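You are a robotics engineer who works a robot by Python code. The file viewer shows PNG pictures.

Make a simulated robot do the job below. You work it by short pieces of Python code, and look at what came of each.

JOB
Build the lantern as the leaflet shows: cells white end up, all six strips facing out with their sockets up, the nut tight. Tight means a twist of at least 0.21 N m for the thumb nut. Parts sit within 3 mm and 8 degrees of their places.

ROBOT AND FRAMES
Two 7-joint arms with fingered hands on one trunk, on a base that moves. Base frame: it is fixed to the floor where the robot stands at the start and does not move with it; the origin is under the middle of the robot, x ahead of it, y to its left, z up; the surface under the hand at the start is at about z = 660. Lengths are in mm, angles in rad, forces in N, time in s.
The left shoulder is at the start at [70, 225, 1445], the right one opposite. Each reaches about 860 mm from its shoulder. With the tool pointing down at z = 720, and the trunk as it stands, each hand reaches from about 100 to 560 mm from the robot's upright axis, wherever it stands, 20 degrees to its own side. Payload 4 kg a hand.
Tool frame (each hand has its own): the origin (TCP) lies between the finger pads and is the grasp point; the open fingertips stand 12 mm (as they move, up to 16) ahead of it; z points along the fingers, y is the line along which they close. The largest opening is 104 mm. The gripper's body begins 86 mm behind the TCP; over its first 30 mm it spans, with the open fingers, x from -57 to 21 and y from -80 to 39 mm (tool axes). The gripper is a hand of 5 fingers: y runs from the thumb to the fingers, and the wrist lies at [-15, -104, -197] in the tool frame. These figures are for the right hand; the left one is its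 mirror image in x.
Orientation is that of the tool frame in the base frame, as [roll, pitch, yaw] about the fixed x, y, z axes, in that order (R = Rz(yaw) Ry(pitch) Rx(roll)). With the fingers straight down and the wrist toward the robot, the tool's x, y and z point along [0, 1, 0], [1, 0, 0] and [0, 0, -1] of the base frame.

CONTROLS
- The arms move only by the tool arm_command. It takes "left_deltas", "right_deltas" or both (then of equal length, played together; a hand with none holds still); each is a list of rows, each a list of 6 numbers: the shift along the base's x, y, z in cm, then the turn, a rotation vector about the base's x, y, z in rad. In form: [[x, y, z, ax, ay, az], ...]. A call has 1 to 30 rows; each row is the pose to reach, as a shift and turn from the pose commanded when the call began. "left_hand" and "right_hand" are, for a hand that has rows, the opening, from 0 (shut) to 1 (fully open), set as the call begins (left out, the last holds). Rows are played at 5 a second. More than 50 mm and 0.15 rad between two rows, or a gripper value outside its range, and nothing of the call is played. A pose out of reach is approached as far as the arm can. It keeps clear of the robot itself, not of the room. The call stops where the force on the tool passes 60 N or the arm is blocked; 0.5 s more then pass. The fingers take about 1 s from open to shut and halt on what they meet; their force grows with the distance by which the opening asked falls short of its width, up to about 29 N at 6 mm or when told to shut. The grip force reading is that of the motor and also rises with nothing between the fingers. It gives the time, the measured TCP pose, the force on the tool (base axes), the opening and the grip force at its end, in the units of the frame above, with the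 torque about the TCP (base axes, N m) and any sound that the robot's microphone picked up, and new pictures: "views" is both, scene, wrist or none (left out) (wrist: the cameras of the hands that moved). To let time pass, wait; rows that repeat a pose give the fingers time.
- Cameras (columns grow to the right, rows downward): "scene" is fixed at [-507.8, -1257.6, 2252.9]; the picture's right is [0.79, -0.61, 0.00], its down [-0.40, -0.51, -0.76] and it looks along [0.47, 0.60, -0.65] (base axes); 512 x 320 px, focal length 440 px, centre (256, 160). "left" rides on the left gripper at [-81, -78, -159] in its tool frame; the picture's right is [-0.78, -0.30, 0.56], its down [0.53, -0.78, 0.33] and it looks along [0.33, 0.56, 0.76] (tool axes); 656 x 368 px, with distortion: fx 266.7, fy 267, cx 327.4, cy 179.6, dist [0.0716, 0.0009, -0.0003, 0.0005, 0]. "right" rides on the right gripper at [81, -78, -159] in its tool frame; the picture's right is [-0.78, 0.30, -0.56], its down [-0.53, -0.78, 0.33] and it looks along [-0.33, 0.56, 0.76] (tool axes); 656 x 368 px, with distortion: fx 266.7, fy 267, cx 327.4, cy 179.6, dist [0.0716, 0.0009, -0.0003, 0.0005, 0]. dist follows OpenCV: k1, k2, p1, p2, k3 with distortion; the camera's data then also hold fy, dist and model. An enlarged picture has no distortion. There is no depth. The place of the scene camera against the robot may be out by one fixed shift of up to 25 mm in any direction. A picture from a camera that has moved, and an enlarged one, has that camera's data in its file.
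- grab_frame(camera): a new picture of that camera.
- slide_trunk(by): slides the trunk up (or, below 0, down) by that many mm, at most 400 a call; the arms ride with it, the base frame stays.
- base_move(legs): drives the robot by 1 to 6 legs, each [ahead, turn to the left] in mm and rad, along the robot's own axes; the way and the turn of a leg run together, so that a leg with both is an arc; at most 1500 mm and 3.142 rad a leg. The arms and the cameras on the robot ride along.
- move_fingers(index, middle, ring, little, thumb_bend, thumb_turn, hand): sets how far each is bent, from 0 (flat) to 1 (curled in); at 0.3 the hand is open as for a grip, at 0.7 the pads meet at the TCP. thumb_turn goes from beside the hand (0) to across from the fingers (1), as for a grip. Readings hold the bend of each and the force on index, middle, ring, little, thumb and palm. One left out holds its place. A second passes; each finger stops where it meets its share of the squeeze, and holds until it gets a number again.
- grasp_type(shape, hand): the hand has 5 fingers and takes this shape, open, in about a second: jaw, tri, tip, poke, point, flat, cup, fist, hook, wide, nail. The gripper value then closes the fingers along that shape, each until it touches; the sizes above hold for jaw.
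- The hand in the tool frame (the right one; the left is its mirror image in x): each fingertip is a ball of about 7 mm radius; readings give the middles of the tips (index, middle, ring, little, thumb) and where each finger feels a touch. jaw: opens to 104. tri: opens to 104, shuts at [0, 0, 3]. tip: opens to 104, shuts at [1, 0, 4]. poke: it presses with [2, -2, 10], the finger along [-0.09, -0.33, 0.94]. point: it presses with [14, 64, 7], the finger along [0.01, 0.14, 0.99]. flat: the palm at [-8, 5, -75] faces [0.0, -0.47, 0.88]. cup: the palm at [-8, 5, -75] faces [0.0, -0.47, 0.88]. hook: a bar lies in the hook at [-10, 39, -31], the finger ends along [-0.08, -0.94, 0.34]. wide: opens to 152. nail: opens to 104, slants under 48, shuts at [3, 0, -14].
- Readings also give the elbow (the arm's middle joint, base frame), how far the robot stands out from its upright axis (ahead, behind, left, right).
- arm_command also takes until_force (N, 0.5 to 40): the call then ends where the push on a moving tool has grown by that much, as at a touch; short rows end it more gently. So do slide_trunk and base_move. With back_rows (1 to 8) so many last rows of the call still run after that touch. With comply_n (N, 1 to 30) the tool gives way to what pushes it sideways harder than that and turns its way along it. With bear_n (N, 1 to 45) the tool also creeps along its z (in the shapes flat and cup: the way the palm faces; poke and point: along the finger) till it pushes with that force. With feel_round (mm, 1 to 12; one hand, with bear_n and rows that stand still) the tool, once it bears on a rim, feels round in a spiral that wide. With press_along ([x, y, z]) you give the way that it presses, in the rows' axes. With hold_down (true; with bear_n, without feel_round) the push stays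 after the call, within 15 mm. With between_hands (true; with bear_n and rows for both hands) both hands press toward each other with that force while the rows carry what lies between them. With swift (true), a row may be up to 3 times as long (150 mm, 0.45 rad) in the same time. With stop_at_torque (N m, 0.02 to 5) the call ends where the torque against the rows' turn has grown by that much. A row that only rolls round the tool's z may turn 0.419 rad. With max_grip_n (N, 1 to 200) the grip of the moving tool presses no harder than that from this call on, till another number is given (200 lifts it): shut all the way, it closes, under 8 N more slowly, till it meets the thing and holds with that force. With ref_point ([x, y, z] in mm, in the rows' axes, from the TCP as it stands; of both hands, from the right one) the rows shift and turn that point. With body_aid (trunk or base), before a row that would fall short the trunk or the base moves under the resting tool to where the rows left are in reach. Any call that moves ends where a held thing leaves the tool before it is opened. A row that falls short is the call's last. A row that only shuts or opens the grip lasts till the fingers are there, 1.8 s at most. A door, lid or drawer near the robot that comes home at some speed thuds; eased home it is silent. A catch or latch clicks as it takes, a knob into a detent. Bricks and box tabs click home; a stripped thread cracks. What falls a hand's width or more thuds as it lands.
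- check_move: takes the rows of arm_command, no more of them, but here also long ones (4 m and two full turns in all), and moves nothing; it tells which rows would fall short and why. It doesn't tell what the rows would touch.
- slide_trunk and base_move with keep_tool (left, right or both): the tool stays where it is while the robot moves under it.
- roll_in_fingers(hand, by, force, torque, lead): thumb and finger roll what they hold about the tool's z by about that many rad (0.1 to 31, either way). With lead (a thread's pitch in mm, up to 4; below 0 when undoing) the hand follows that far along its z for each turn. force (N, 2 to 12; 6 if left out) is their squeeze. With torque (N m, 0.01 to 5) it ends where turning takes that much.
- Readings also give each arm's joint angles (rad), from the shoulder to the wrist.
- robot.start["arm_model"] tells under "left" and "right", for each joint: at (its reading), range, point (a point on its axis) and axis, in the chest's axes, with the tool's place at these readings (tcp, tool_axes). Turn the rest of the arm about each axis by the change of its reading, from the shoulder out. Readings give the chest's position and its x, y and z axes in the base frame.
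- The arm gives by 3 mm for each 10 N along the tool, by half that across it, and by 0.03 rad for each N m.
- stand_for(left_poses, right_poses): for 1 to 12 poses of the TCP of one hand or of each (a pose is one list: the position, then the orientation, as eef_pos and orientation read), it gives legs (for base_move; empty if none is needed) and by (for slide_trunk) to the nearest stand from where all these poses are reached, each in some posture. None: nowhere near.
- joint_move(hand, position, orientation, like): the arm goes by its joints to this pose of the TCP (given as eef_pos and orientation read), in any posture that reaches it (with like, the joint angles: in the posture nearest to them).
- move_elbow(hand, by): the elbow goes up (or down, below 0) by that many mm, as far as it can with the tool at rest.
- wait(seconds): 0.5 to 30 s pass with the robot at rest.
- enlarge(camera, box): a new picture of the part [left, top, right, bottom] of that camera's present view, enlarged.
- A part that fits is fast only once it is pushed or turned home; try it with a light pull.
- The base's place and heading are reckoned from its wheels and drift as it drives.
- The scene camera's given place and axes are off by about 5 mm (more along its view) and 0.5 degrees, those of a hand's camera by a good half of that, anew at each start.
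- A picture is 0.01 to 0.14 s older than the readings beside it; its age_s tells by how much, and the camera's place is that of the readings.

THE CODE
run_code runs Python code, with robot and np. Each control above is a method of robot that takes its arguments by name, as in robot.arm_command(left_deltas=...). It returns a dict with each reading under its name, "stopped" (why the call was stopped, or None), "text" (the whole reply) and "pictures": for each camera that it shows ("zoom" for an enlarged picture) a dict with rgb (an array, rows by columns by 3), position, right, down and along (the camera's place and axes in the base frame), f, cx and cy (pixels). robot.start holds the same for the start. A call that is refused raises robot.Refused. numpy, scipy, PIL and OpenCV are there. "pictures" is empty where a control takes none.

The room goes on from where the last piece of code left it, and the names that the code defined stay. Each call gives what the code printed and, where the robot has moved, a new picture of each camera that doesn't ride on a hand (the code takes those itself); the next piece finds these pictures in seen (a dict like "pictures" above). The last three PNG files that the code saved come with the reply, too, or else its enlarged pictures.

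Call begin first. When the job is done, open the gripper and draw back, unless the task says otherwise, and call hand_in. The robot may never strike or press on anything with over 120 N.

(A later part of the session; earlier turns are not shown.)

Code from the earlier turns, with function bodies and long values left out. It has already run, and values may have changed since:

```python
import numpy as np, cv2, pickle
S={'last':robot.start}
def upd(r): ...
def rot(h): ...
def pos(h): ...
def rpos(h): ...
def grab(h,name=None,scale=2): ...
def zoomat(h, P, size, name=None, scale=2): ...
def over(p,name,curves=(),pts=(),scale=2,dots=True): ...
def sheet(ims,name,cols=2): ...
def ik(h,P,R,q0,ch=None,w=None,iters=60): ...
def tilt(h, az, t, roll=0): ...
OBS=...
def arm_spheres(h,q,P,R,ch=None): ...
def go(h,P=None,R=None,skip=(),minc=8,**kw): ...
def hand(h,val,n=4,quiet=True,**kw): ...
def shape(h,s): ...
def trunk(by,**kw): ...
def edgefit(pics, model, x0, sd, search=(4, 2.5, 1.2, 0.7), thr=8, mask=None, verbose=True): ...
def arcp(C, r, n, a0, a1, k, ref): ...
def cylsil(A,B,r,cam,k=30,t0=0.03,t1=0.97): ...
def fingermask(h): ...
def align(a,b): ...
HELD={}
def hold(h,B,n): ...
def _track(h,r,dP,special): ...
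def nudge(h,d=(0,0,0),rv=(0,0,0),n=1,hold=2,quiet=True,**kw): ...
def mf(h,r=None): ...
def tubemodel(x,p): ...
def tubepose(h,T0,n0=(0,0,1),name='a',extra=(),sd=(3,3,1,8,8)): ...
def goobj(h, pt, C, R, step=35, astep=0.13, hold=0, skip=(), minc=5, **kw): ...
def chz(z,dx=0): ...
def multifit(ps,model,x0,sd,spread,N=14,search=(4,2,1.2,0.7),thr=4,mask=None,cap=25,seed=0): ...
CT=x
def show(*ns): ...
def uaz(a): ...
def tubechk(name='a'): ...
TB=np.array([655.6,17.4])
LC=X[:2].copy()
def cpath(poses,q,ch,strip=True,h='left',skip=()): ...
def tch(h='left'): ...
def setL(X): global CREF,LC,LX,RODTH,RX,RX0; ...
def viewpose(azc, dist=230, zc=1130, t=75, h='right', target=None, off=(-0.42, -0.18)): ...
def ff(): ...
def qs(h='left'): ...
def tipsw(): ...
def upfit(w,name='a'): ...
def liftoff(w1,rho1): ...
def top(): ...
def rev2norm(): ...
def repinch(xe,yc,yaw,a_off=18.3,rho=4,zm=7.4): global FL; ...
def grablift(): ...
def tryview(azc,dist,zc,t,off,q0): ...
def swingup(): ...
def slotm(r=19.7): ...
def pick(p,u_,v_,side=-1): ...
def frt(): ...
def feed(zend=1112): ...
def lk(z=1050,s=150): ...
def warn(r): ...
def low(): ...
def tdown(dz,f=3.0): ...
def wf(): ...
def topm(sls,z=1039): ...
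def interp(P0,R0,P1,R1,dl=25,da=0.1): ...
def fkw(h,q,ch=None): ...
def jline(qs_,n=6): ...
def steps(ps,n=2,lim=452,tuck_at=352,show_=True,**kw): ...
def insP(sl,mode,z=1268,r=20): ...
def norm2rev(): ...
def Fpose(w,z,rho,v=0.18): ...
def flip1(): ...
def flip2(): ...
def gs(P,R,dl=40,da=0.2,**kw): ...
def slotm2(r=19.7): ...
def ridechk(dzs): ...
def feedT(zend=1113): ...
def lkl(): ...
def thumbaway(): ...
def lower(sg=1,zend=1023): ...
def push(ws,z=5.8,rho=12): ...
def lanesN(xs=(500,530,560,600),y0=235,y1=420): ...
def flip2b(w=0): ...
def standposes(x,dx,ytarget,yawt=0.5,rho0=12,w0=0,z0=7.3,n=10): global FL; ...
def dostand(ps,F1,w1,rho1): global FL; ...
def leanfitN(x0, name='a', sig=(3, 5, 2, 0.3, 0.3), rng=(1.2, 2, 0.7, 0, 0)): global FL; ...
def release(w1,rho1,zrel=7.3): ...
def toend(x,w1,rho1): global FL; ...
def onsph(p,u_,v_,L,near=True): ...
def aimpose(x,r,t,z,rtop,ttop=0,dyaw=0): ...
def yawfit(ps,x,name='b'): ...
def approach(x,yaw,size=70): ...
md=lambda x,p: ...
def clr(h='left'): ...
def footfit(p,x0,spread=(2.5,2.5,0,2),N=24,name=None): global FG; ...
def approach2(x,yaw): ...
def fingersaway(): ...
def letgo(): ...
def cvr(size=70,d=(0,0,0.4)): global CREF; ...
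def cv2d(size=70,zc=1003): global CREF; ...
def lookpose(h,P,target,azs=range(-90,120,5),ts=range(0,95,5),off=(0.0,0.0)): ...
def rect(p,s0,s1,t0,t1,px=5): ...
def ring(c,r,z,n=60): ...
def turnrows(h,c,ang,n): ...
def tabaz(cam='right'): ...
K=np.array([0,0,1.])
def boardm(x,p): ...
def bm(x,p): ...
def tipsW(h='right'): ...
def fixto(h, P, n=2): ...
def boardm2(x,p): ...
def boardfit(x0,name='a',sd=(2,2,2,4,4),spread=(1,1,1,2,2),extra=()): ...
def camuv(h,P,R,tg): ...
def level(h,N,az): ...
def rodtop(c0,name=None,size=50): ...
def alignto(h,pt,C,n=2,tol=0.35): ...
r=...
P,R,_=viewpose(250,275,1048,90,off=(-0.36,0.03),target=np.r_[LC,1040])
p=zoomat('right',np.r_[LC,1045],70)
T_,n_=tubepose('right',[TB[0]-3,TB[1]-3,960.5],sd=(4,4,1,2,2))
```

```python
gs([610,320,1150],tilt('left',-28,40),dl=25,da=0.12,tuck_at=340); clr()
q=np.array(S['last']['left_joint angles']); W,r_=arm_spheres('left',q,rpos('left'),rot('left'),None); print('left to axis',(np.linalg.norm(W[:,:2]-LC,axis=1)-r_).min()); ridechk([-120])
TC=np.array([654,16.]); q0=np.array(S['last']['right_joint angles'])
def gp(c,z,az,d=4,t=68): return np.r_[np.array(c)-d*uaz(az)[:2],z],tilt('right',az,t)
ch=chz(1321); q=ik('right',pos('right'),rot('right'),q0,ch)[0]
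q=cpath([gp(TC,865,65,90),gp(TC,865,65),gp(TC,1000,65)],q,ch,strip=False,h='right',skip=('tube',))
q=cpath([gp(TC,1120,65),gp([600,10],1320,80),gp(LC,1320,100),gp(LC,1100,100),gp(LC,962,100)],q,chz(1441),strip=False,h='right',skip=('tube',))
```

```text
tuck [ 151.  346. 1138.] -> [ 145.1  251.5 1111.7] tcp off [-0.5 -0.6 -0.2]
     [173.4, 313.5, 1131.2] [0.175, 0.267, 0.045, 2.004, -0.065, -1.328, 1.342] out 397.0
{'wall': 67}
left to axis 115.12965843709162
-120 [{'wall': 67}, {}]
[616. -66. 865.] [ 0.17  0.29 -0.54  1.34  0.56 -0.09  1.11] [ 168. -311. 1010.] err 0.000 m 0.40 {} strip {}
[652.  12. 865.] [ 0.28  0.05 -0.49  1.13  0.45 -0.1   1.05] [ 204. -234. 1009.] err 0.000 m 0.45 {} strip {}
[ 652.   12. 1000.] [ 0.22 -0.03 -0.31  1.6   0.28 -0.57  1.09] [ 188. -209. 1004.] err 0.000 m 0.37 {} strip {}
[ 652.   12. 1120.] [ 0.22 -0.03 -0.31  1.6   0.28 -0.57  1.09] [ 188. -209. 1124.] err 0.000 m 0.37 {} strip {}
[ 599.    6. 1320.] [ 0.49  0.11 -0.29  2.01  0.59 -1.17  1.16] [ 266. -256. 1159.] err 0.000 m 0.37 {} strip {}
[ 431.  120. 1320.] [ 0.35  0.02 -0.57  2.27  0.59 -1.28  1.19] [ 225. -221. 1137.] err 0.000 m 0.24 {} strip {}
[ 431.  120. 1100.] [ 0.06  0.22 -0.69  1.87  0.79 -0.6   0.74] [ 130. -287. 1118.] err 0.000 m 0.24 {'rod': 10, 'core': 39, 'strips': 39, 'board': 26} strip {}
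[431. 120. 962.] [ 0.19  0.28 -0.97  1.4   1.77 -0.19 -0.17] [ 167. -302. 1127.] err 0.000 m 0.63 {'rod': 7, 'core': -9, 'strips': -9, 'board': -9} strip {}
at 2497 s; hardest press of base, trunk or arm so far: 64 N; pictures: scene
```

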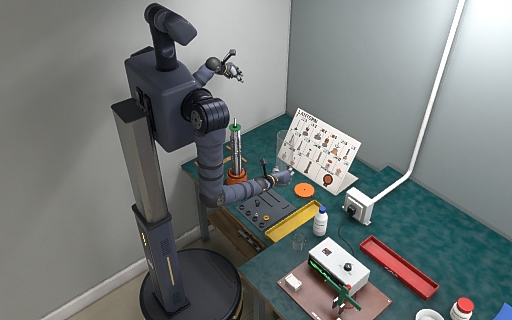

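```python
ridechk([-240]); go('right',[530,-130,1100],tilt('right',65,68),quiet=True); shape('right','jaw'); trunk(-240)
hand('right',1.0,4,max_grip_n=10); go('right',*gp(TC,865,65,95),quiet=True); qs('right')
T_,n_=tubepose('right',[655,17,960.5],sd=(4,4,1,1,1)); print(T_,n_,T_-300*n_)
```

```text
-240 [{'wall': 67}, {'table': -25, 'bench2': 68}]
left pos [610.5 320.  911.4] rpy [179.7  40.2 152.1] F [0.6, -0.1, 0.9] T [0.02, 0.0, 0.02] gap 32.3 ff [0.0, 0.0, 0.1, 0.0, 0.0, 0.1]
right pos [ 529.6 -132.6  865.7] rpy [179.6 -68.3  64.9] F [0.6, 0.5, 0.7] T [-0.04, 0.03, 0.0] gap 97.4 ff [0.0, 0.0, 0.0, 0.0, 0.1, 0.0]
   chest [26.1, -1.4, 1201.2] [-695.0, 245.0]
     [156.6, -320.1, 890.3] [0.136, 0.312, -0.398, 1.74, 0.401, -0.473, 1.274] out 396.0
   edgefit [654.39  16.09 960.35  -0.44  -0.17] inl [44, 39, 0, 31, 37, 0, 0, 8, 2, 24]
[654.39  16.09 960.35] [-0. -0.  1.] [654.83  16.26 660.35]
at 2505 s; hardest press of base, trunk or arm so far: 64 N; pictures: scene, a.png
```

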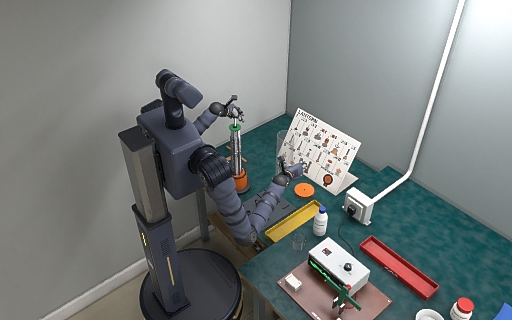

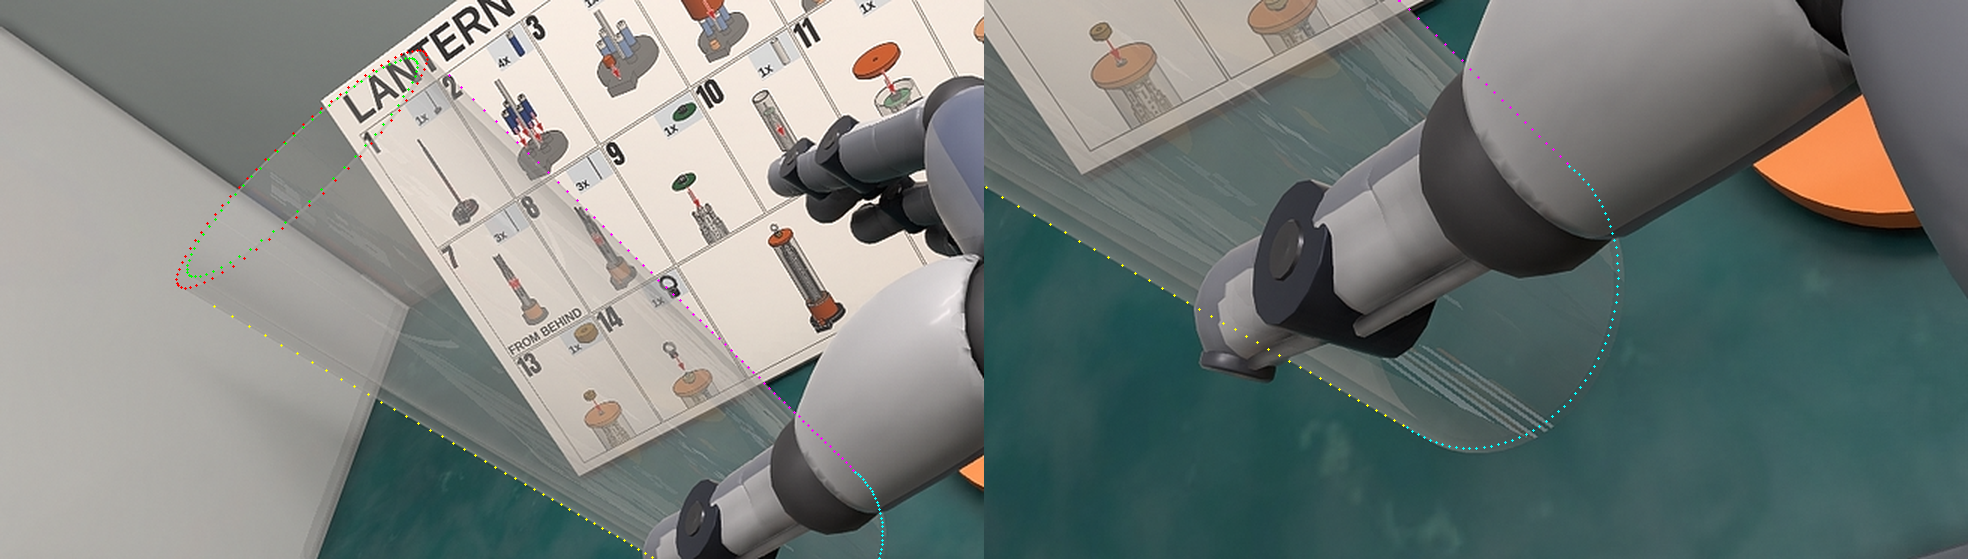

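```python
TC=np.array([654.6,16.1]); tch('right')
go('right',*gp(TC,865,65,45),quiet=True,skip=('tube',)); r=go('right',*gp(TC,865,65,4),quiet=True,skip=('tube',),until_force=1.5); print(r['stopped']); tch('right')
T=tipsW(); print([np.round([(t[:2]-TC)@uaz(65)[:2],(t[:2]-TC)@uaz(-25)[:2],t[2]],1) for t in T])
T_,n_=tubepose('right',[*TC,960.5],sd=(4,4,1,1,1)); print(T_,n_,T_-300*n_, rot('right').T@(np.r_[T_[:2],865]-rpos('right')))
```

```text
tips [[5.6, 57.9, 2.7], [-11.1, 58.5, 3.6]] [0.2, -59.0, 1.5] touch None ff [0.0, 0.0, 0.0, 0.1, 0.0, 0.0]
None
   tips [[5.6, 57.9, 2.7], [-11.1, 58.5, 3.6]] [0.2, -59.0, 1.5] touch None ff [0.0, 0.0, 0.0, 0.1, 0.0, 0.0]
[array([  1.7,  57.4, 869. ]), array([ -3.7,  58. , 853.2]), array([-12.9,  59.6, 840.4]), array([-36.3,  55.9, 832.1]), array([ -1.1, -59.5, 864.4])]
   edgefit [654.7   13.83 959.59   0.22   0.93] inl [50, 55, 1, 11, 26, 0, 0, 15, 0, 26]
[654.7   13.83 959.59] [0. 0. 1.] [654.48  12.9  659.59] [0.47 1.52 0.62]
at 2510 s; hardest press of base, trunk or arm so far: 64 N; pictures: scene, a.png
```

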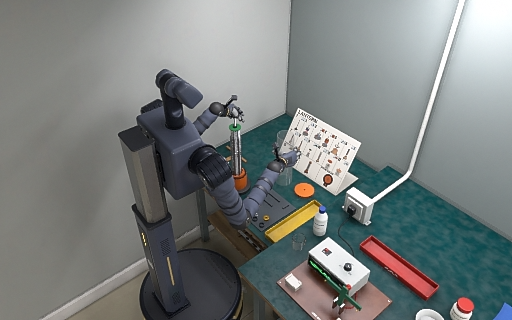

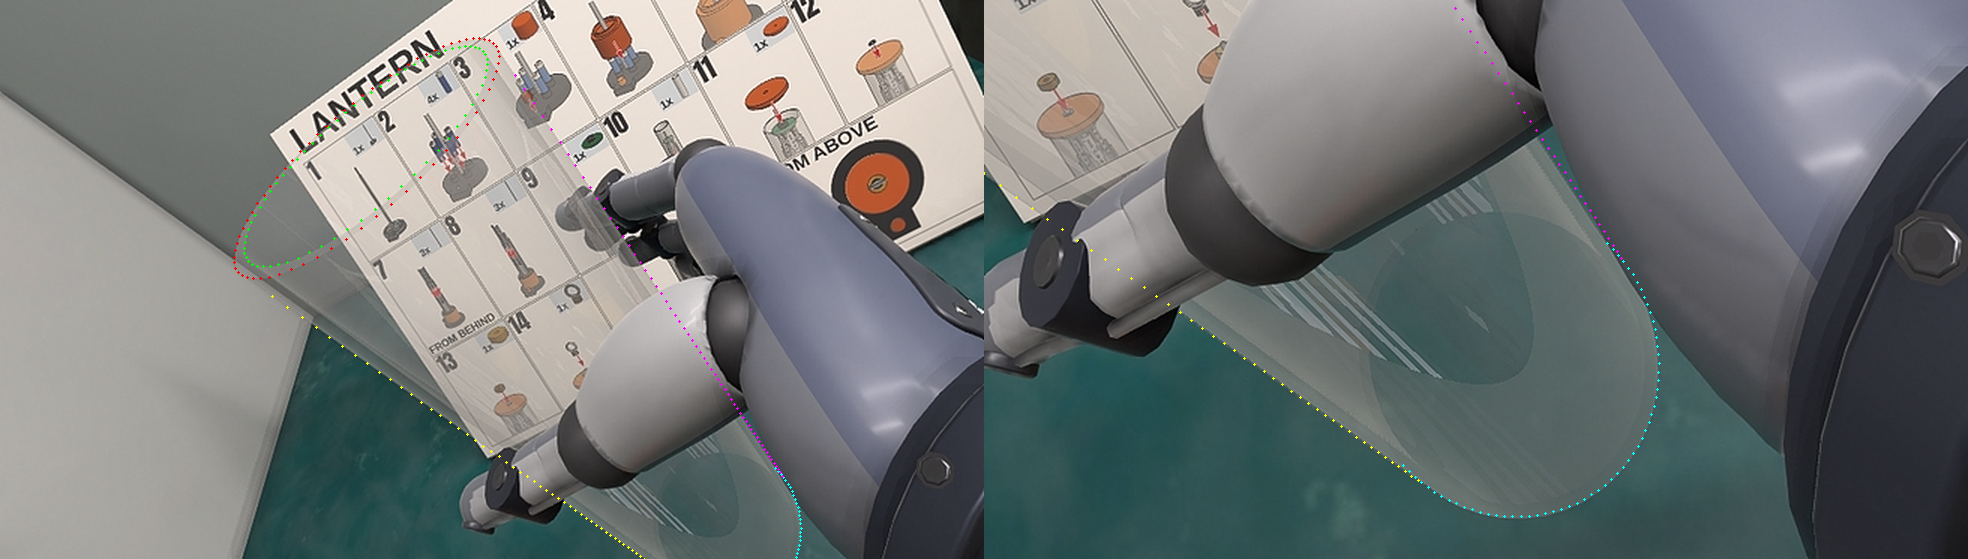

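```python
nudge('right',rot('right')[:,1]*1.2-uaz(65)*1.0,hold=1); hand('right',0.9,3,max_grip_n=6); hand('right',0.0,7,max_grip_n=6); tch('right'); print(mf('right'))
hand('right',0.0,5,max_grip_n=11); tch('right'); print(mf('right'))
hold('right',T_,np.array([0,0,1.])); r=nudge('right',[0,0,12],n=5,hold=3); tch('right'); T_,n_=tubechk()
```

```text
tips [[6.3, 48.9, 4.0], [-11.4, 49.3, 3.1]] [0.7, -46.9, 3.3] touch [[7.6, 43.4, -13.5], [-11.3, 42.1, 4.1], [-26.6, 41.8, 0.2], None, [1.3, -41.7, -0.3]] ff [3.1, 0.5, 1.1, 0.1, 5.1, 0.1]
[-0.54  0.04 -0.03]
   tips [[6.1, 47.9, 4.0], [-10.6, 47.9, 4.5]] [-0.4, -46.6, 3.8] touch [[7.5, 42.7, -14.1], [-11.8, 42.9, 4.0], [-27.8, 41.6, -0.3], None, [0.3, -42.1, 3.5]] ff [6.3, 1.8, 2.3, 0.0, 10.6, 0.1]
[-0.25  0.25  0.29]
   tips [[6.1, 47.9, 4.0], [-10.6, 47.9, 4.5]] [-0.4, -46.6, 3.8] touch [[6.8, 42.6, -14.3], [-10.3, 42.8, 3.3], [-26.7, 42.9, -0.8], None, [-1.0, -41.5, 3.8]] ff [6.3, 1.8, 2.3, 0.1, 10.6, 0.0]
   edgefit [656.16  12.9  972.     2.05   1.42] inl [53, 54, 0, 7, 33, 0, 0, 17, 0, 30]
top [656.16  12.9  972.  ] lean [0.68 0.47] foot [654.11  11.48 672.01] axis in tool [0.43 1.79 0.55] [-0.05  0.14 -2.52]
at 2519 s; hardest press of base, trunk or arm so far: 64 N; pictures: scene, a.png
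```

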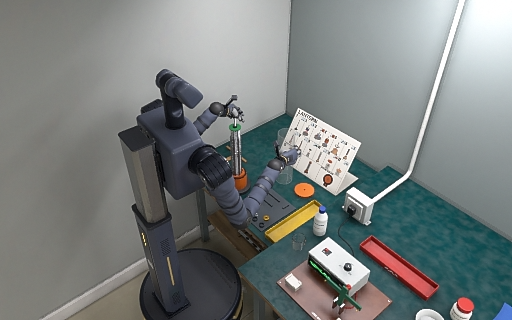

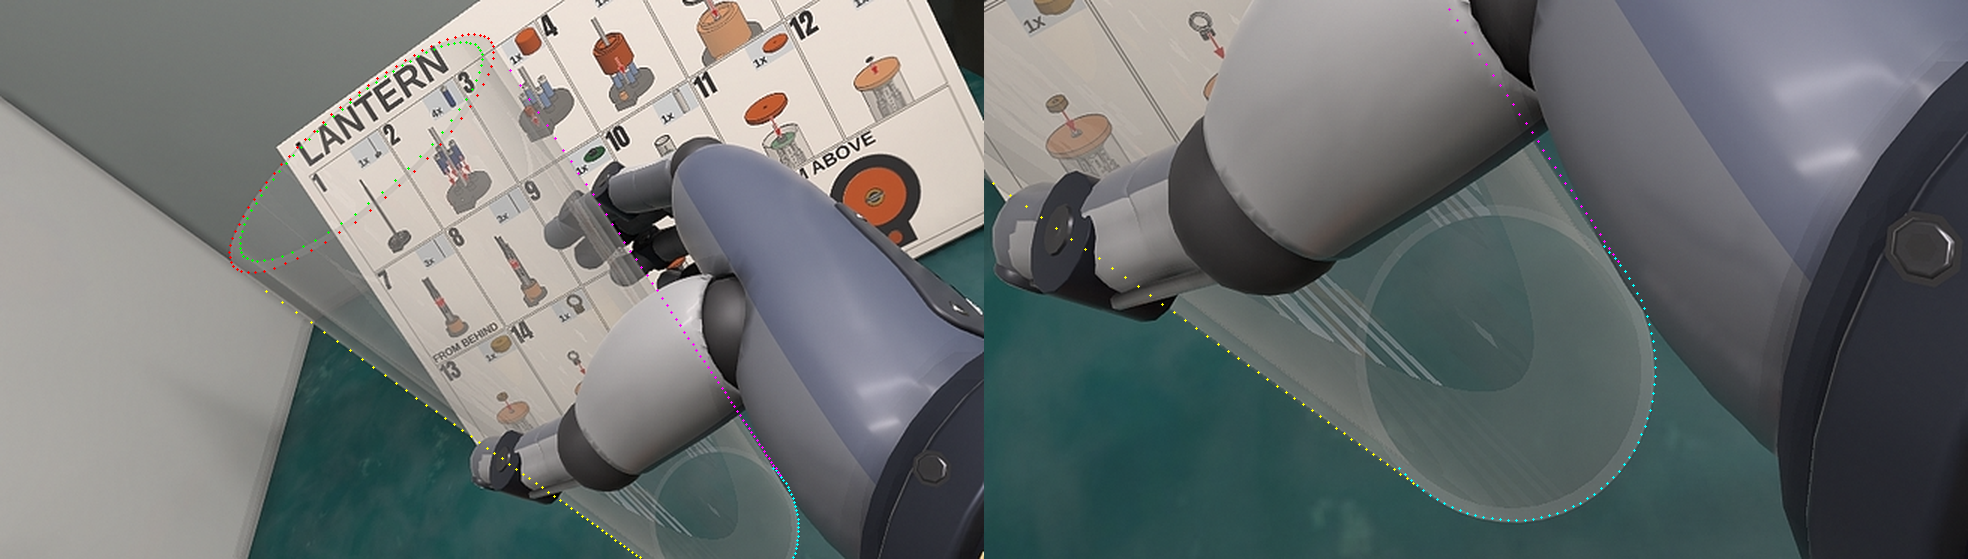

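```python
hand('right',0.0,3,max_grip_n=12); top(); tch('right')
pt,nn=HELD['right']; FT=pt-300*nn
def tubeR(az):
    R0=tilt('right',az,68); return align(R0@HELD['right'][1],K)@R0
goobj('right',FT,[640,10,1020],tubeR(70),step=20); goobj('right',FT,[580,25,1120],tubeR(82),step=18,astep=0.06); tch('right'); qs('right')
T_,n_=tubechk()
```

```text
left pos [ 610.3  321.2 1150.7] rpy [179.9  40.2 152.1] F [0.1, -1.0, -0.8] T [0.01, -0.02, -0.08] gap 32.3 ff [0.0, 0.0, 0.0, 0.0, 0.0, 0.1]
right pos [ 654.6   11.4 1117.6] rpy [-179.9  -68.    64.7] F [0.1, -0.6, -2.6] T [0.0, 0.0, 0.01] gap 79.1 ff [7.0, 2.2, 2.2, 0.0, 11.5, 0.1]
   chest [27.6, -0.7, 1439.0] [-937.0, 3.0]
   tips [[5.7, 48.0, 3.7], [-11.6, 48.0, 4.3]] [1.2, -46.2, 2.5] touch [[6.5, 43.5, -13.6], [-11.1, 43.0, 4.7], [-27.3, 42.1, -0.6], None, [1.4, -41.3, 2.9]] ff [7.0, 2.2, 2.2, 0.0, 11.5, 0.1]
   tips [[5.7, 48.0, 3.7], [-11.6, 48.0, 4.3]] [0.2, -46.1, 3.6] touch [[6.6, 43.0, -13.9], [-10.3, 42.9, 3.9], [-27.2, 42.6, 0.0], None, [-0.4, -40.8, 3.4]] ff [7.1, 2.6, 2.3, 0.0, 11.7, 0.0]
     [283.3, -330.5, 1192.5] [0.593, 0.351, -0.552, 2.058, 0.611, -1.014, 1.473] out 397.0
   edgefit [ 580.74   25.44 1420.04    1.93    0.48] inl [48, 58, 0, 4, 32, 0, 0, 37, 0, 25]
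top [ 580.74   25.44 1420.04] lean [0.64 0.16] foot [ 578.81   24.96 1120.05] axis in tool [0.46 1.54 1.44] [-0.3 -0.6 -1.7]
at 2527 s; hardest press of base, trunk or arm so far: 64 N; pictures: scene, a.png
```

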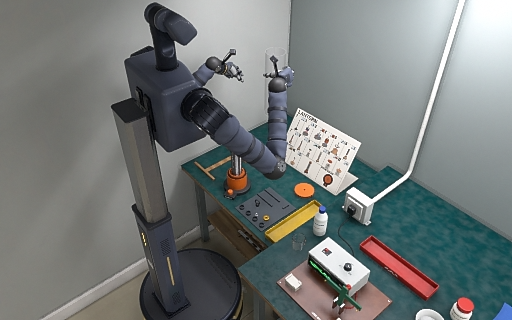

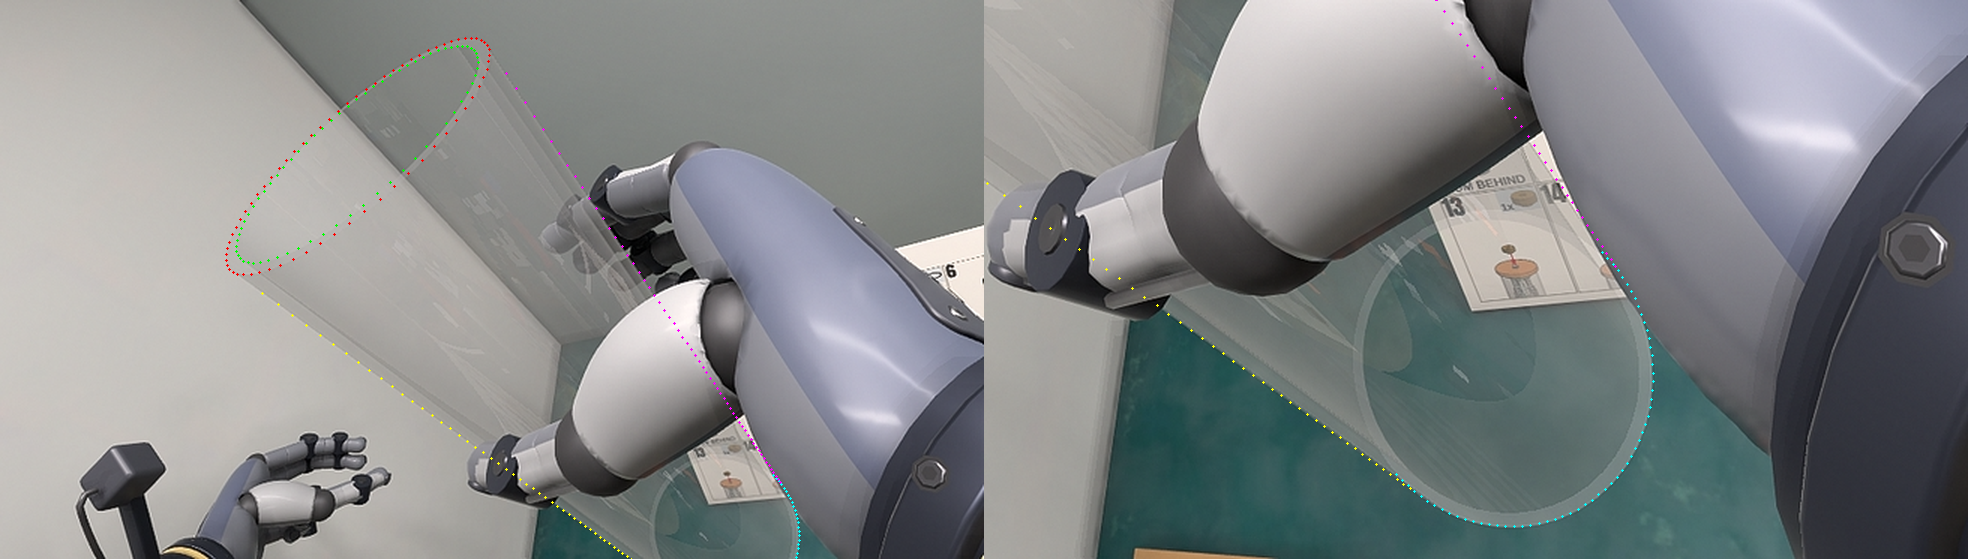

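```python
pt,nn=HELD['right']; FT=pt-300*nn; setL([430.0,124.5,1004.3,-0.5])
goobj('right',FT,np.r_[LC,1118],tubeR(100),step=16,astep=0.05,hold=1); qs('right')
T_,n_=tubechk(name=None); p=zoomat('right',np.r_[LC,1085],130)
sheet([over(p,None,tubemodel(np.r_[T_,300*n_[:2]],p)[2:]+[ring(LC,28.9,1045.2),ring(LC,3.1,1094.5,20)],scale=1.4)],'a')
```

```text
[268.1, -294.2, 1171.7] [0.524, 0.248, -0.761, 2.269, 0.599, -1.075, 1.466] out 396.0
   edgefit [ 429.84  122.81 1417.7    -2.02   -4.27] inl [48, 52, 1, 13, 16, 0, 0, 33, 0, 25]
Traceback (most recent call last):
  File "code569", line 3, in <module>
    T_,n_=tubechk(name=None); p=zoomat('right',np.r_[LC,1085],130)
          ~~~~~~~^^^^^^^^^^^
  File "code251", line 3, in tubechk
    T_,n_=tubepose('right',T0,n0,name=name); C_=T_-n_*(T_[2]-pos('right')[2])
          ~~~~~~~~^^^^^^^^^^^^^^^^^^^^^^^^^
  File "code88", line 9, in tubepose
    sheet([over(p,None,tubemodel(x,p),scale=1.5) for p in ps],name); n=np.array([x[3]/300,x[4]/300,1]); n/=np.linalg.norm(n); return x[:3],n
    ~~~~~^^^^^^^^^^^^^^^^^^^^^^^^^^^^^^^^^^^^^^^^^^^^^^^^^^^^^^^^^^
TypeError: unsupported operand type(s) for +: 'NoneType' and 'str'
at 2531 s; hardest press of base, trunk or arm so far: 64 N; pictures: scene, 3629_zoom.png, 3630_zoom.png
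```

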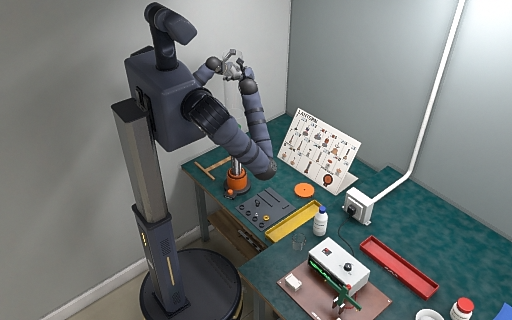

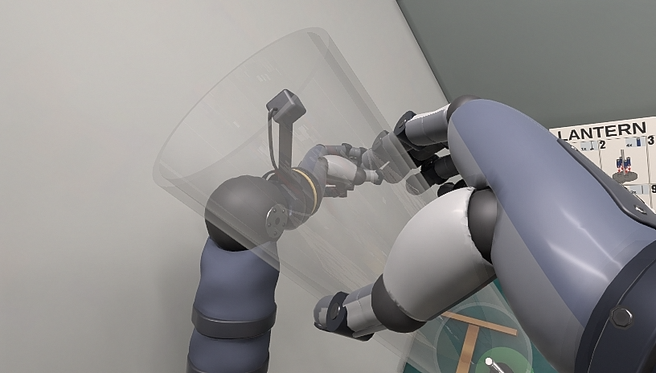

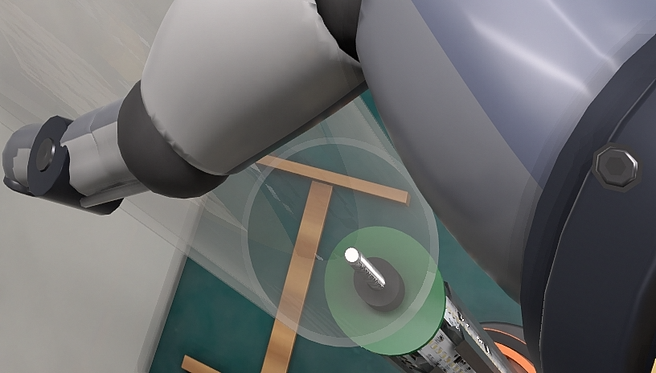

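```python
def tubem2(x,p):
    B=np.array(x[:3]); n=np.array([x[3]/300,x[4]/300,1]); n/=np.linalg.norm(n); T=B+300*n; cam=p['position']
    return [arcp(T,44,n,0,355,70,cam),arcp(T,40.6,n,0,355,70,cam),arcp(B,44,n,0,355,80,cam),arcp(B,40.6,n,0,355,80,cam)]+cylsil(B,T,44,cam,k=60)
def tubefit(name='a',extra=lambda p:[],size=130):
    pt,nn=HELD['right']; T0=pos('right')+rot('right')@pt; n0=rot('right')@nn; B0=T0-300*n0
    ps=[zoomat('right',T0-n0*60,190),zoomat('right',B0,size)]
    x=edgefit(ps,tubem2,[*B0,*(300*n0[:2])],(3,3,1,5,5),search=(4,2,1.2,0.8,0.5),thr=4,mask=fingermask('right'))
    n=np.array([x[3]/300,x[4]/300,1]); n/=np.linalg.norm(n); hold('right',x[:3]+300*n,n)
    if name: sheet([over(p,None,tubem2(x,p)+extra(p),scale=1.4) for p in ps],name)
    print('   foot',x[:3].round(1),'lean/300',x[3:].round(1),'F',mf('right')); return x,ps
def tubeto(B,**kw):
    pt,nn=HELD['right']; R=align(rot('right')@nn,K)@rot('right'); return goobj('right',pt-300*nn,B,R,skip=('rod','core','strips','board','tube'),**kw)
x,ps=tubefit(None); tubeto(np.r_[LC,1110],step=10,hold=1); x,ps=tubefit(None)
r=tubeto(np.r_[LC,1010],step=12,hold=1,until_force=2.5); print(r['stopped']); qs('right'); x,ps=tubefit('a')
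```

```text
edgefit [ 431.8   126.96 1117.72   -1.95   -4.16] inl [48, 56, 1, 0, 13, 20, 0, 0, 22, 28, 0, 26]
   foot [ 431.8  127.  1117.7] lean/300 [-1.9 -4.2] F [-0.3  0.3 -3.1]
   edgefit [ 430.37  123.06 1110.5    -0.59    2.11] inl [46, 51, 0, 0, 18, 26, 0, 0, 24, 24, 0, 28]
   foot [ 430.4  123.1 1110.5] lean/300 [-0.6  2.1] F [ 0.1 -0.1 -3.4]
None
     [207.0, -321.1, 1146.3] [0.321, 0.335, -0.841, 2.131, 0.55, -0.773, 1.307] out 397.0
   edgefit [ 429.34  122.29 1009.27    1.05    3.43] inl [51, 49, 0, 0, 11, 25, 0, 0, 25, 24, 0, 23]
   foot [ 429.3  122.3 1009.3] lean/300 [1.1 3.4] F [ 0.1 -0.6 -3.1]
at 2536 s; hardest press of base, trunk or arm so far: 64 N; pictures: scene, a.png
```

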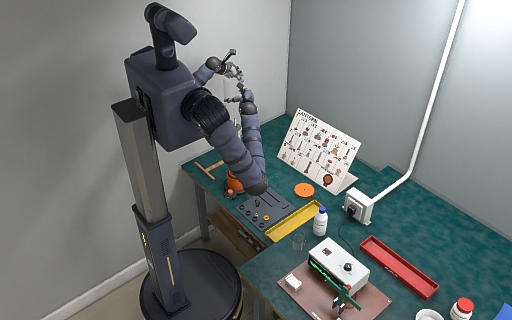

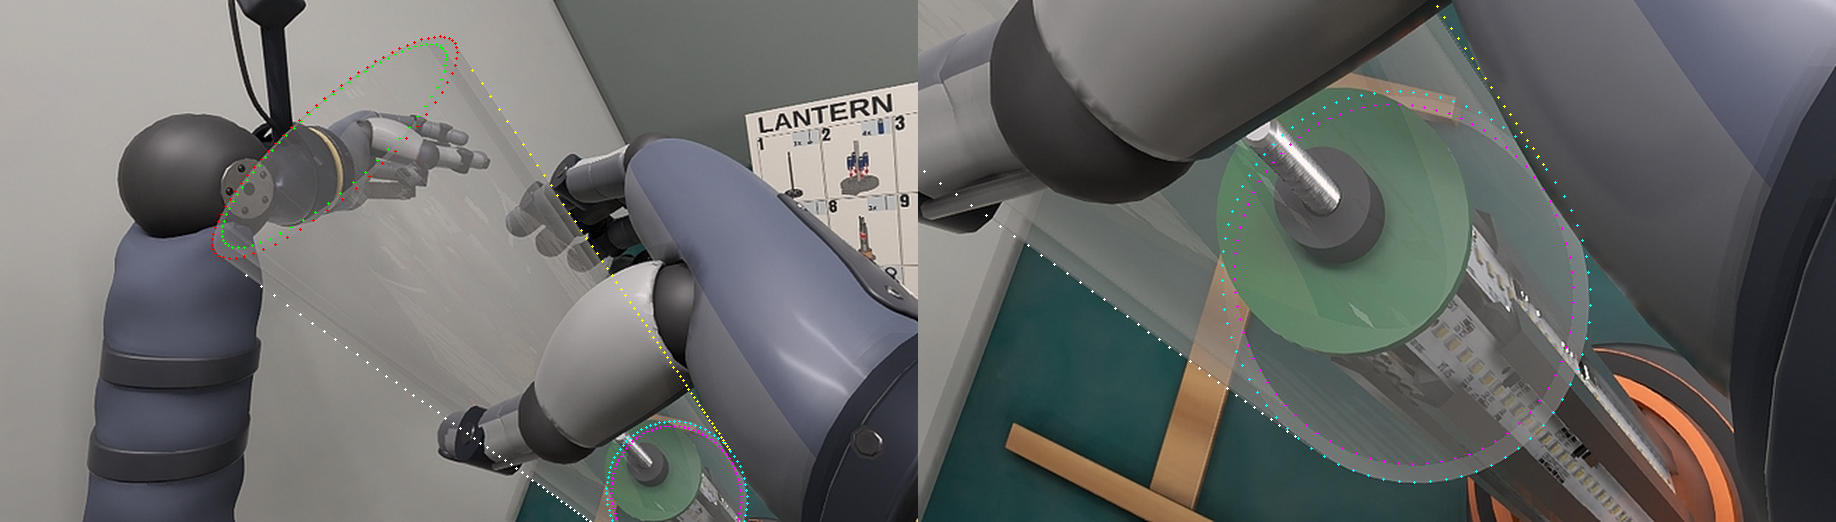

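```python
ridechk([-120,-255])
def tdn(dz,f=3.0):
    r=upd(robot.slide_trunk(by=float(dz),until_force=f))
    for h in ('left','right'): _track(h,r,np.array([0,0,dz],float),False)
    warn(r); 
    if r.get('stopped'): print('   STOP',r['stopped'])
    r=upd(robot.wait(seconds=0.5)); warn(r); print('   z',rpos('right').round(1),'F',mf('right'),r['right_wrist_torque'],r['right_finger forces']); return r
tdn(-120); tdn(-116)
def lipm(x,p):
    c=np.array(x[:3]); cam=p['position']
    return [arcp(c,39.6,K,-120,120,60,cam),arcp(c,34,K,-120,120,60,cam),arcp(c-[0,0,7.7],46,K,-80,80,40,cam)]
x,ps=tubefit('a',extra=lambda p:lipm(np.r_[LC,765],p))
```

```text
-120 [{'wall': 66}, {'rod': 29, 'core': 21, 'strips': 21, 'board': 12}]
-255 [{'wall': 66}, {'rod': 29, 'glass': 56, 'core': 9, 'strips': 10, 'board': 7}]
   z [ 429.2  122.6 1095.2] F [ 0.32 -0.02 -2.47] [-0.01, -0.01, -0.02] [6.9, 2.6, 2.0, 0.0, 11.6, 0.0]
   z [429.  123.6 978.2] F [ 0.16 -0.39 -2.32] [-0.04, 0.0, 0.0] [6.9, 2.7, 2.8, 0.0, 12.3, 0.0]
   edgefit [429.63 120.58 773.39   1.03   6.01] inl [51, 49, 0, 0, 12, 15, 0, 0, 24, 19, 0, 22]
   foot [429.6 120.6 773.4] lean/300 [1. 6.] F [ 0.16 -0.39 -2.32]
at 2553 s; hardest press of base, trunk or arm so far: 64 N; pictures: scene, a.png
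```

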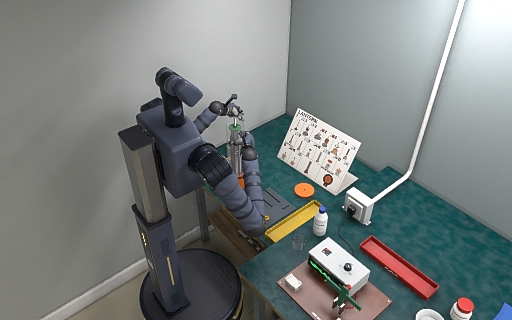

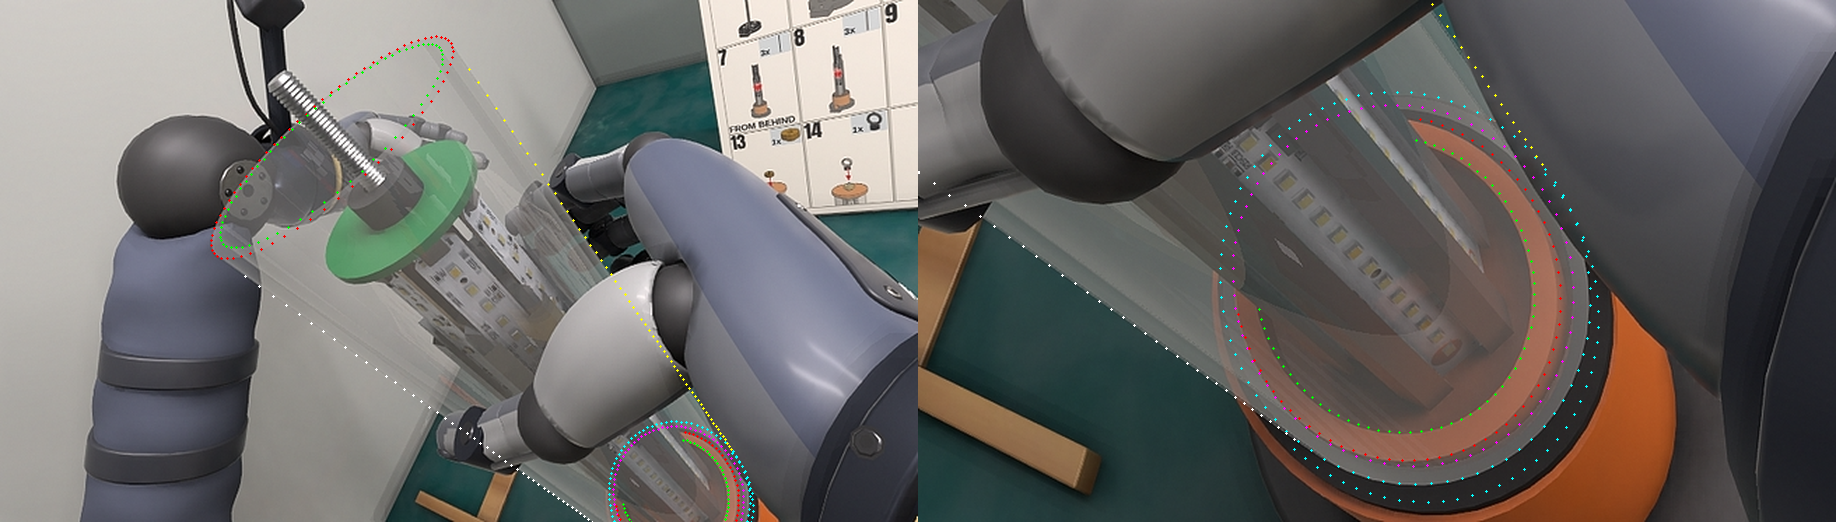

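```python
tubeto(np.r_[LC,770],step=3,hold=2,until_force=2.5)
x,ps=tubefit(None,size=110)
xl=edgefit([ps[1]],lambda y,p:lipm(y,p)[:2],np.r_[LC,765],(2,2,0.05),search=(1.5,0.8,0.5),thr=6,mask=fingermask('right'))
p=ps[1]; sheet([over(p,None,[],scale=1.4),over(p,None,tubem2(x,p)[2:4]+lipm(xl,p)[:2],scale=1.4)],'a')
```

```text
edgefit [430.96 125.85 769.71  -1.29  -1.33] inl [53, 48, 0, 0, 12, 14, 0, 0, 27, 23, 0, 22]
   foot [431.  125.9 769.7] lean/300 [-1.3 -1.3] F [ 0.23  0.27 -2.13]
   edgefit [430.22 125.38 764.99] inl [33, 29]
at 2554 s; hardest press of base, trunk or arm so far: 64 N; pictures: scene, a.png
```

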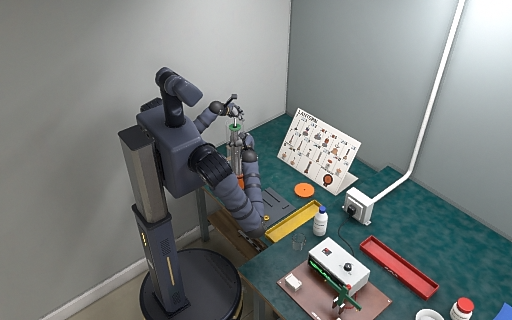

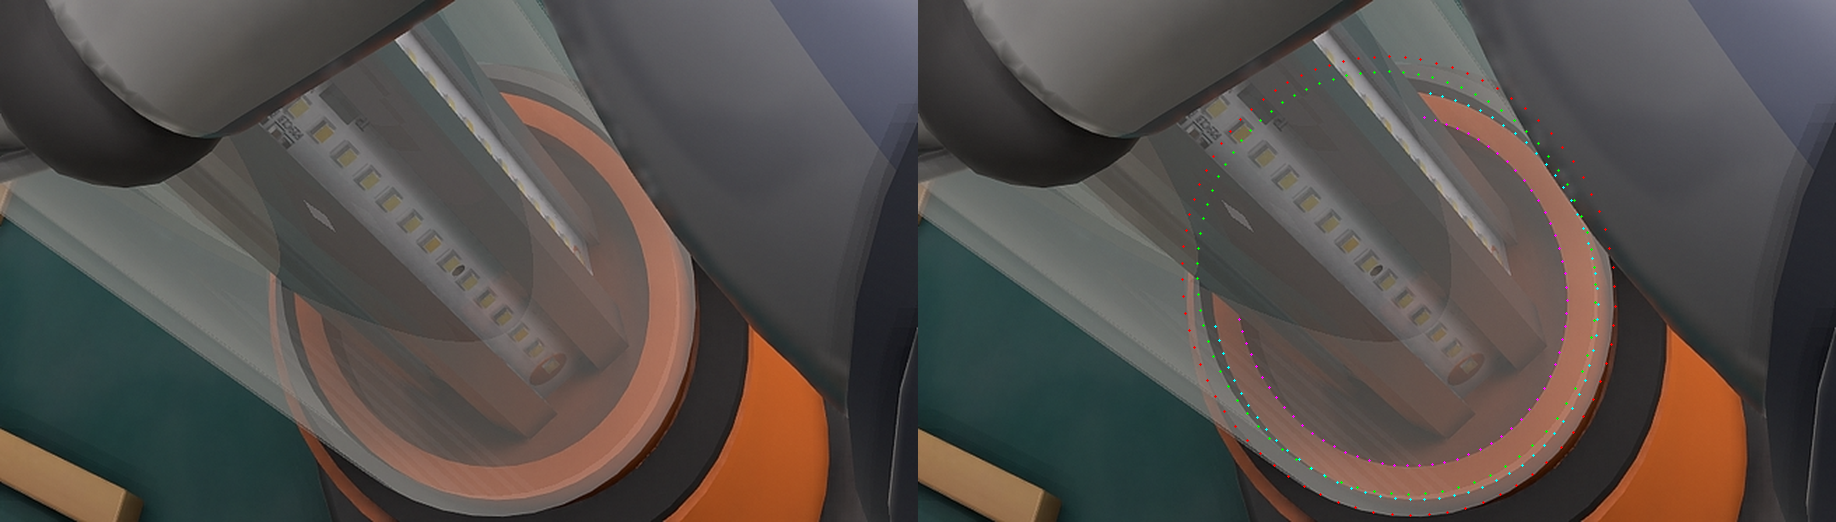

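```python
nudge('right',[-0.7,-0.4,0],hold=2); x,ps=tubefit(None,size=110)
r=tdn(-15,2.0); x,ps=tubefit(None,size=110); p=ps[1]
sheet([over(p,None,[],scale=1.4),over(p,None,tubem2(x,p)[2:4]+lipm(xl,p)[:2],scale=1.4)],'a')
```

```text
edgefit [430.08 127.77 769.63  -1.05  -4.42] inl [52, 52, 0, 0, 12, 15, 0, 0, 24, 25, 0, 24]
   foot [430.1 127.8 769.6] lean/300 [-1.1 -4.4] F [ 0.16 -0.01 -2.44]
   STOP the force on the tool changed by as much as was asked; the commanded pose is now the measured one
   z [427.6 122.7 962.1] F [-0.05 -0.45 -1.9 ] [0.0, 0.03, 0.0] [7.1, 2.6, 2.6, 0.0, 12.4, 0.0]
   edgefit [430.1  125.89 756.93  -1.01  -1.58] inl [53, 52, 0, 0, 12, 19, 0, 0, 19, 28, 0, 25]
   foot [430.1 125.9 756.9] lean/300 [-1.  -1.6] F [-0.05 -0.45 -1.9 ]
at 2557 s; hardest press of base, trunk or arm so far: 64 N; pictures: scene, a.png
```

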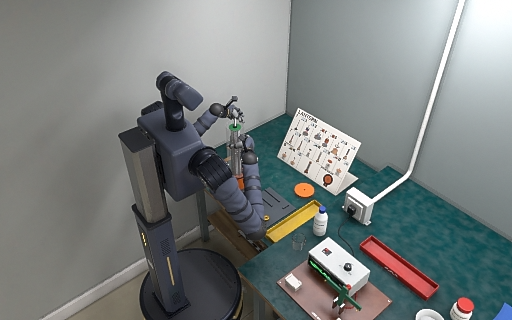

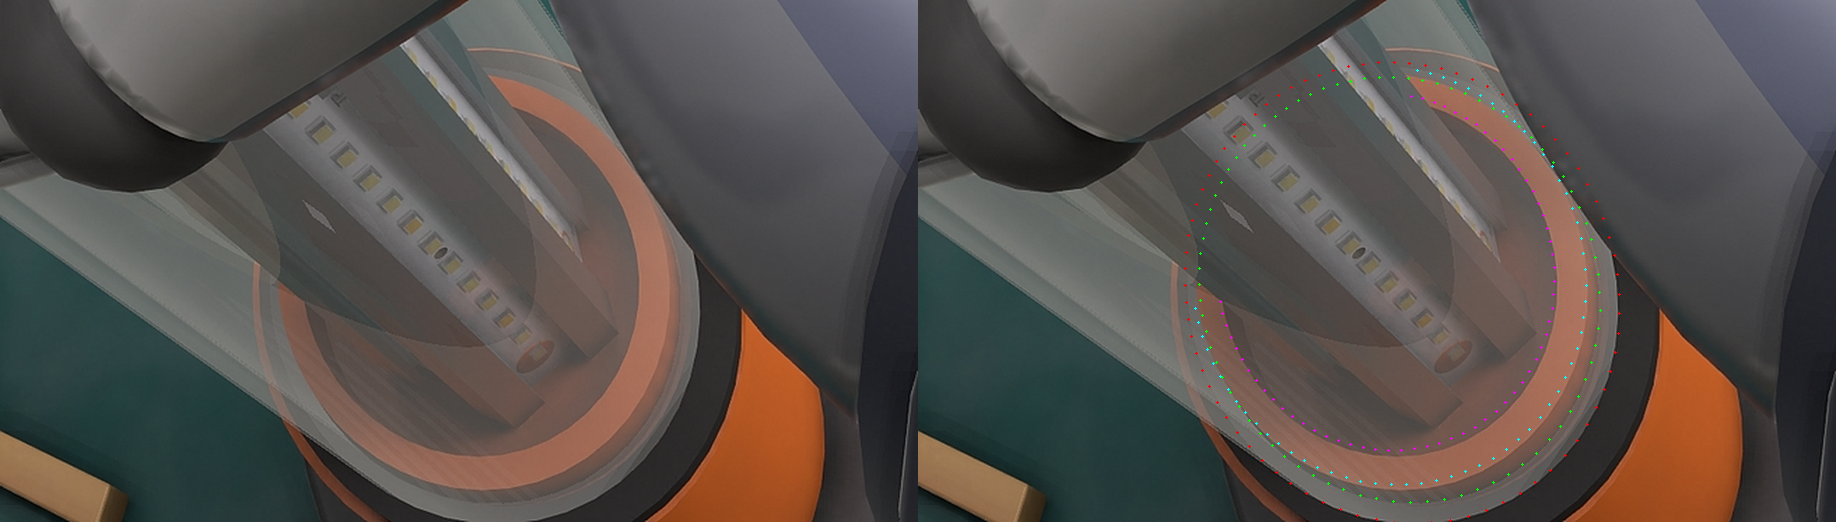

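```python
r=nudge('right',[0,0,-0.8],hold=3); print(mf('right'))
hand('right',0.0,3,max_grip_n=4); hand('right',0.93,4); tch('right'); hand('right',1.0,3); tch('right'); print(mf('right'))
r=nudge('right',-uaz(100)*95,n=8,hold=1,until_force=2); print(r['stopped'])
OBS['tube']=(*LC,45,660,1058)
T_,n_=tubepose('right',[*LC,1057.3],sd=(3,3,1,3,3)); print(T_,n_,T_-300*n_)
```

```text
[ 0.26  0.14 -1.07]
   tips [[6.2, 53.6, 3.9], [-10.9, 54.8, 4.0]] [0.3, -56.5, 3.4] touch [[7.8, 40.4, -12.1], None, None, None, None] ff [0.7, 0.0, 0.0, 0.0, 0.0, 0.0]
   tips [[6.3, 59.6, 1.2], [-11.2, 58.2, 3.7]] [-0.4, -59.7, 2.0] touch None ff [0.0, 0.0, 0.0, 0.0, 0.1, 0.1]
[ 0.16 -0.03  0.19]
None
   edgefit [ 429.55  128.69 1059.65   -0.24   -0.9 ] inl [65, 40, 0, 30, 26, 0, 0, 12, 1, 22]
[ 429.55  128.69 1059.65] [-0. -0.  1.] [429.79 129.59 759.65]
at 2567 s; hardest press of base, trunk or arm so far: 64 N; pictures: scene, a.png
```

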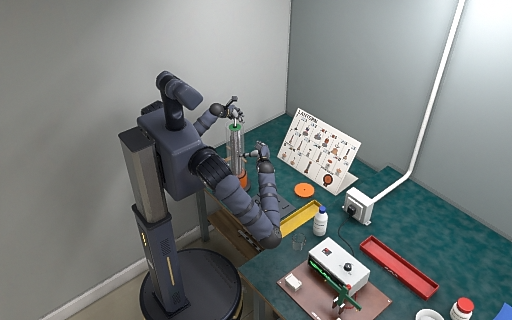

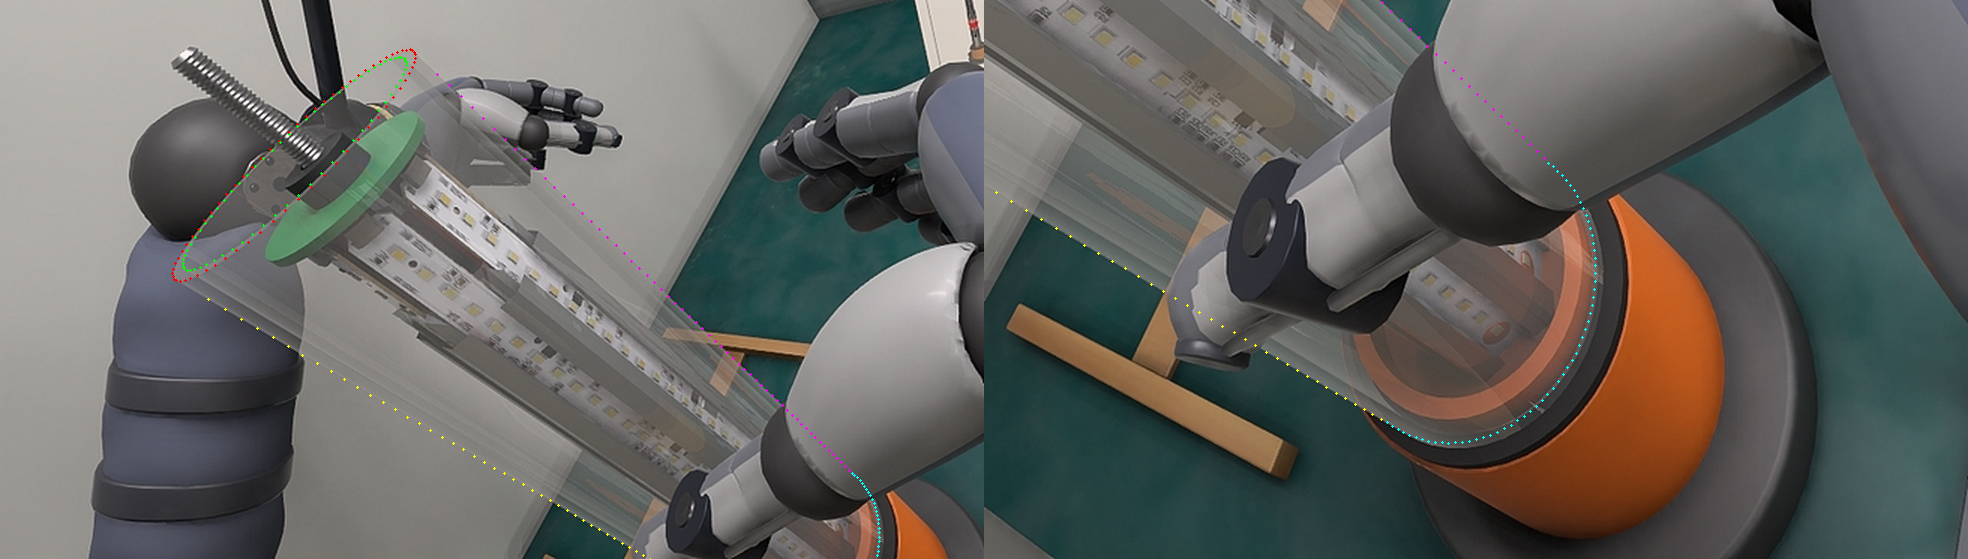

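```python
go('right',[520,-90,900],tilt('right',100,40),quiet=True); shape('right','tri'); hand('right',1.0,3)
go('right',[660,-115,760],tilt('right',100,0),quiet=True); qs('right'); clr('right')
def capm(x,p):
    n=np.array([x[3]/100,x[4]/100,1]); n/=np.linalg.norm(n); c=np.array(x[:3]); cam=p['position']
    return [arcp(c,CR,n,0,355,90,cam),arcp(c,CH,n,0,350,20,cam),arcp(c-n*CT,CR,n,-65,65,40,cam)]
c1=zoomat('right',[680,-118,672],150)
def capm0(x,p):
    c=np.r_[x[:2],678.6]; cam=p['position']; return [arcp(c,x[2],K,0,355,90,cam),arcp(c,x[3],K,0,350,20,cam),arcp(c-K*x[4],x[2],K,-65,65,40,cam)]
xc=multifit([c1],capm0,[680,-118,50,4.4,10],(3,3,1,0.5,2),(2,2,0.3,0.1,1),N=16,search=(3,1.5,0.8,0.4),thr=6,mask=fingermask('right'))
sheet([over(c1,None,capm0(xc,c1),scale=1.4),over(grab('right'),None,[],scale=1.4)],'a')
```

```text
[330.0, -350.9, 998.5] [0.845, 0.442, -1.143, 1.339, 0.503, -0.969, 0.747] out 397.0
{}
   scores [3325, 3325, 3325, 3325, 3325, 3325]
   edgefit [ 676.82 -120.9    49.79    4.46    9.79] inl [73, 20, 35]
at 2574 s; hardest press of base, trunk or arm so far: 64 N; pictures: scene, a.png
```

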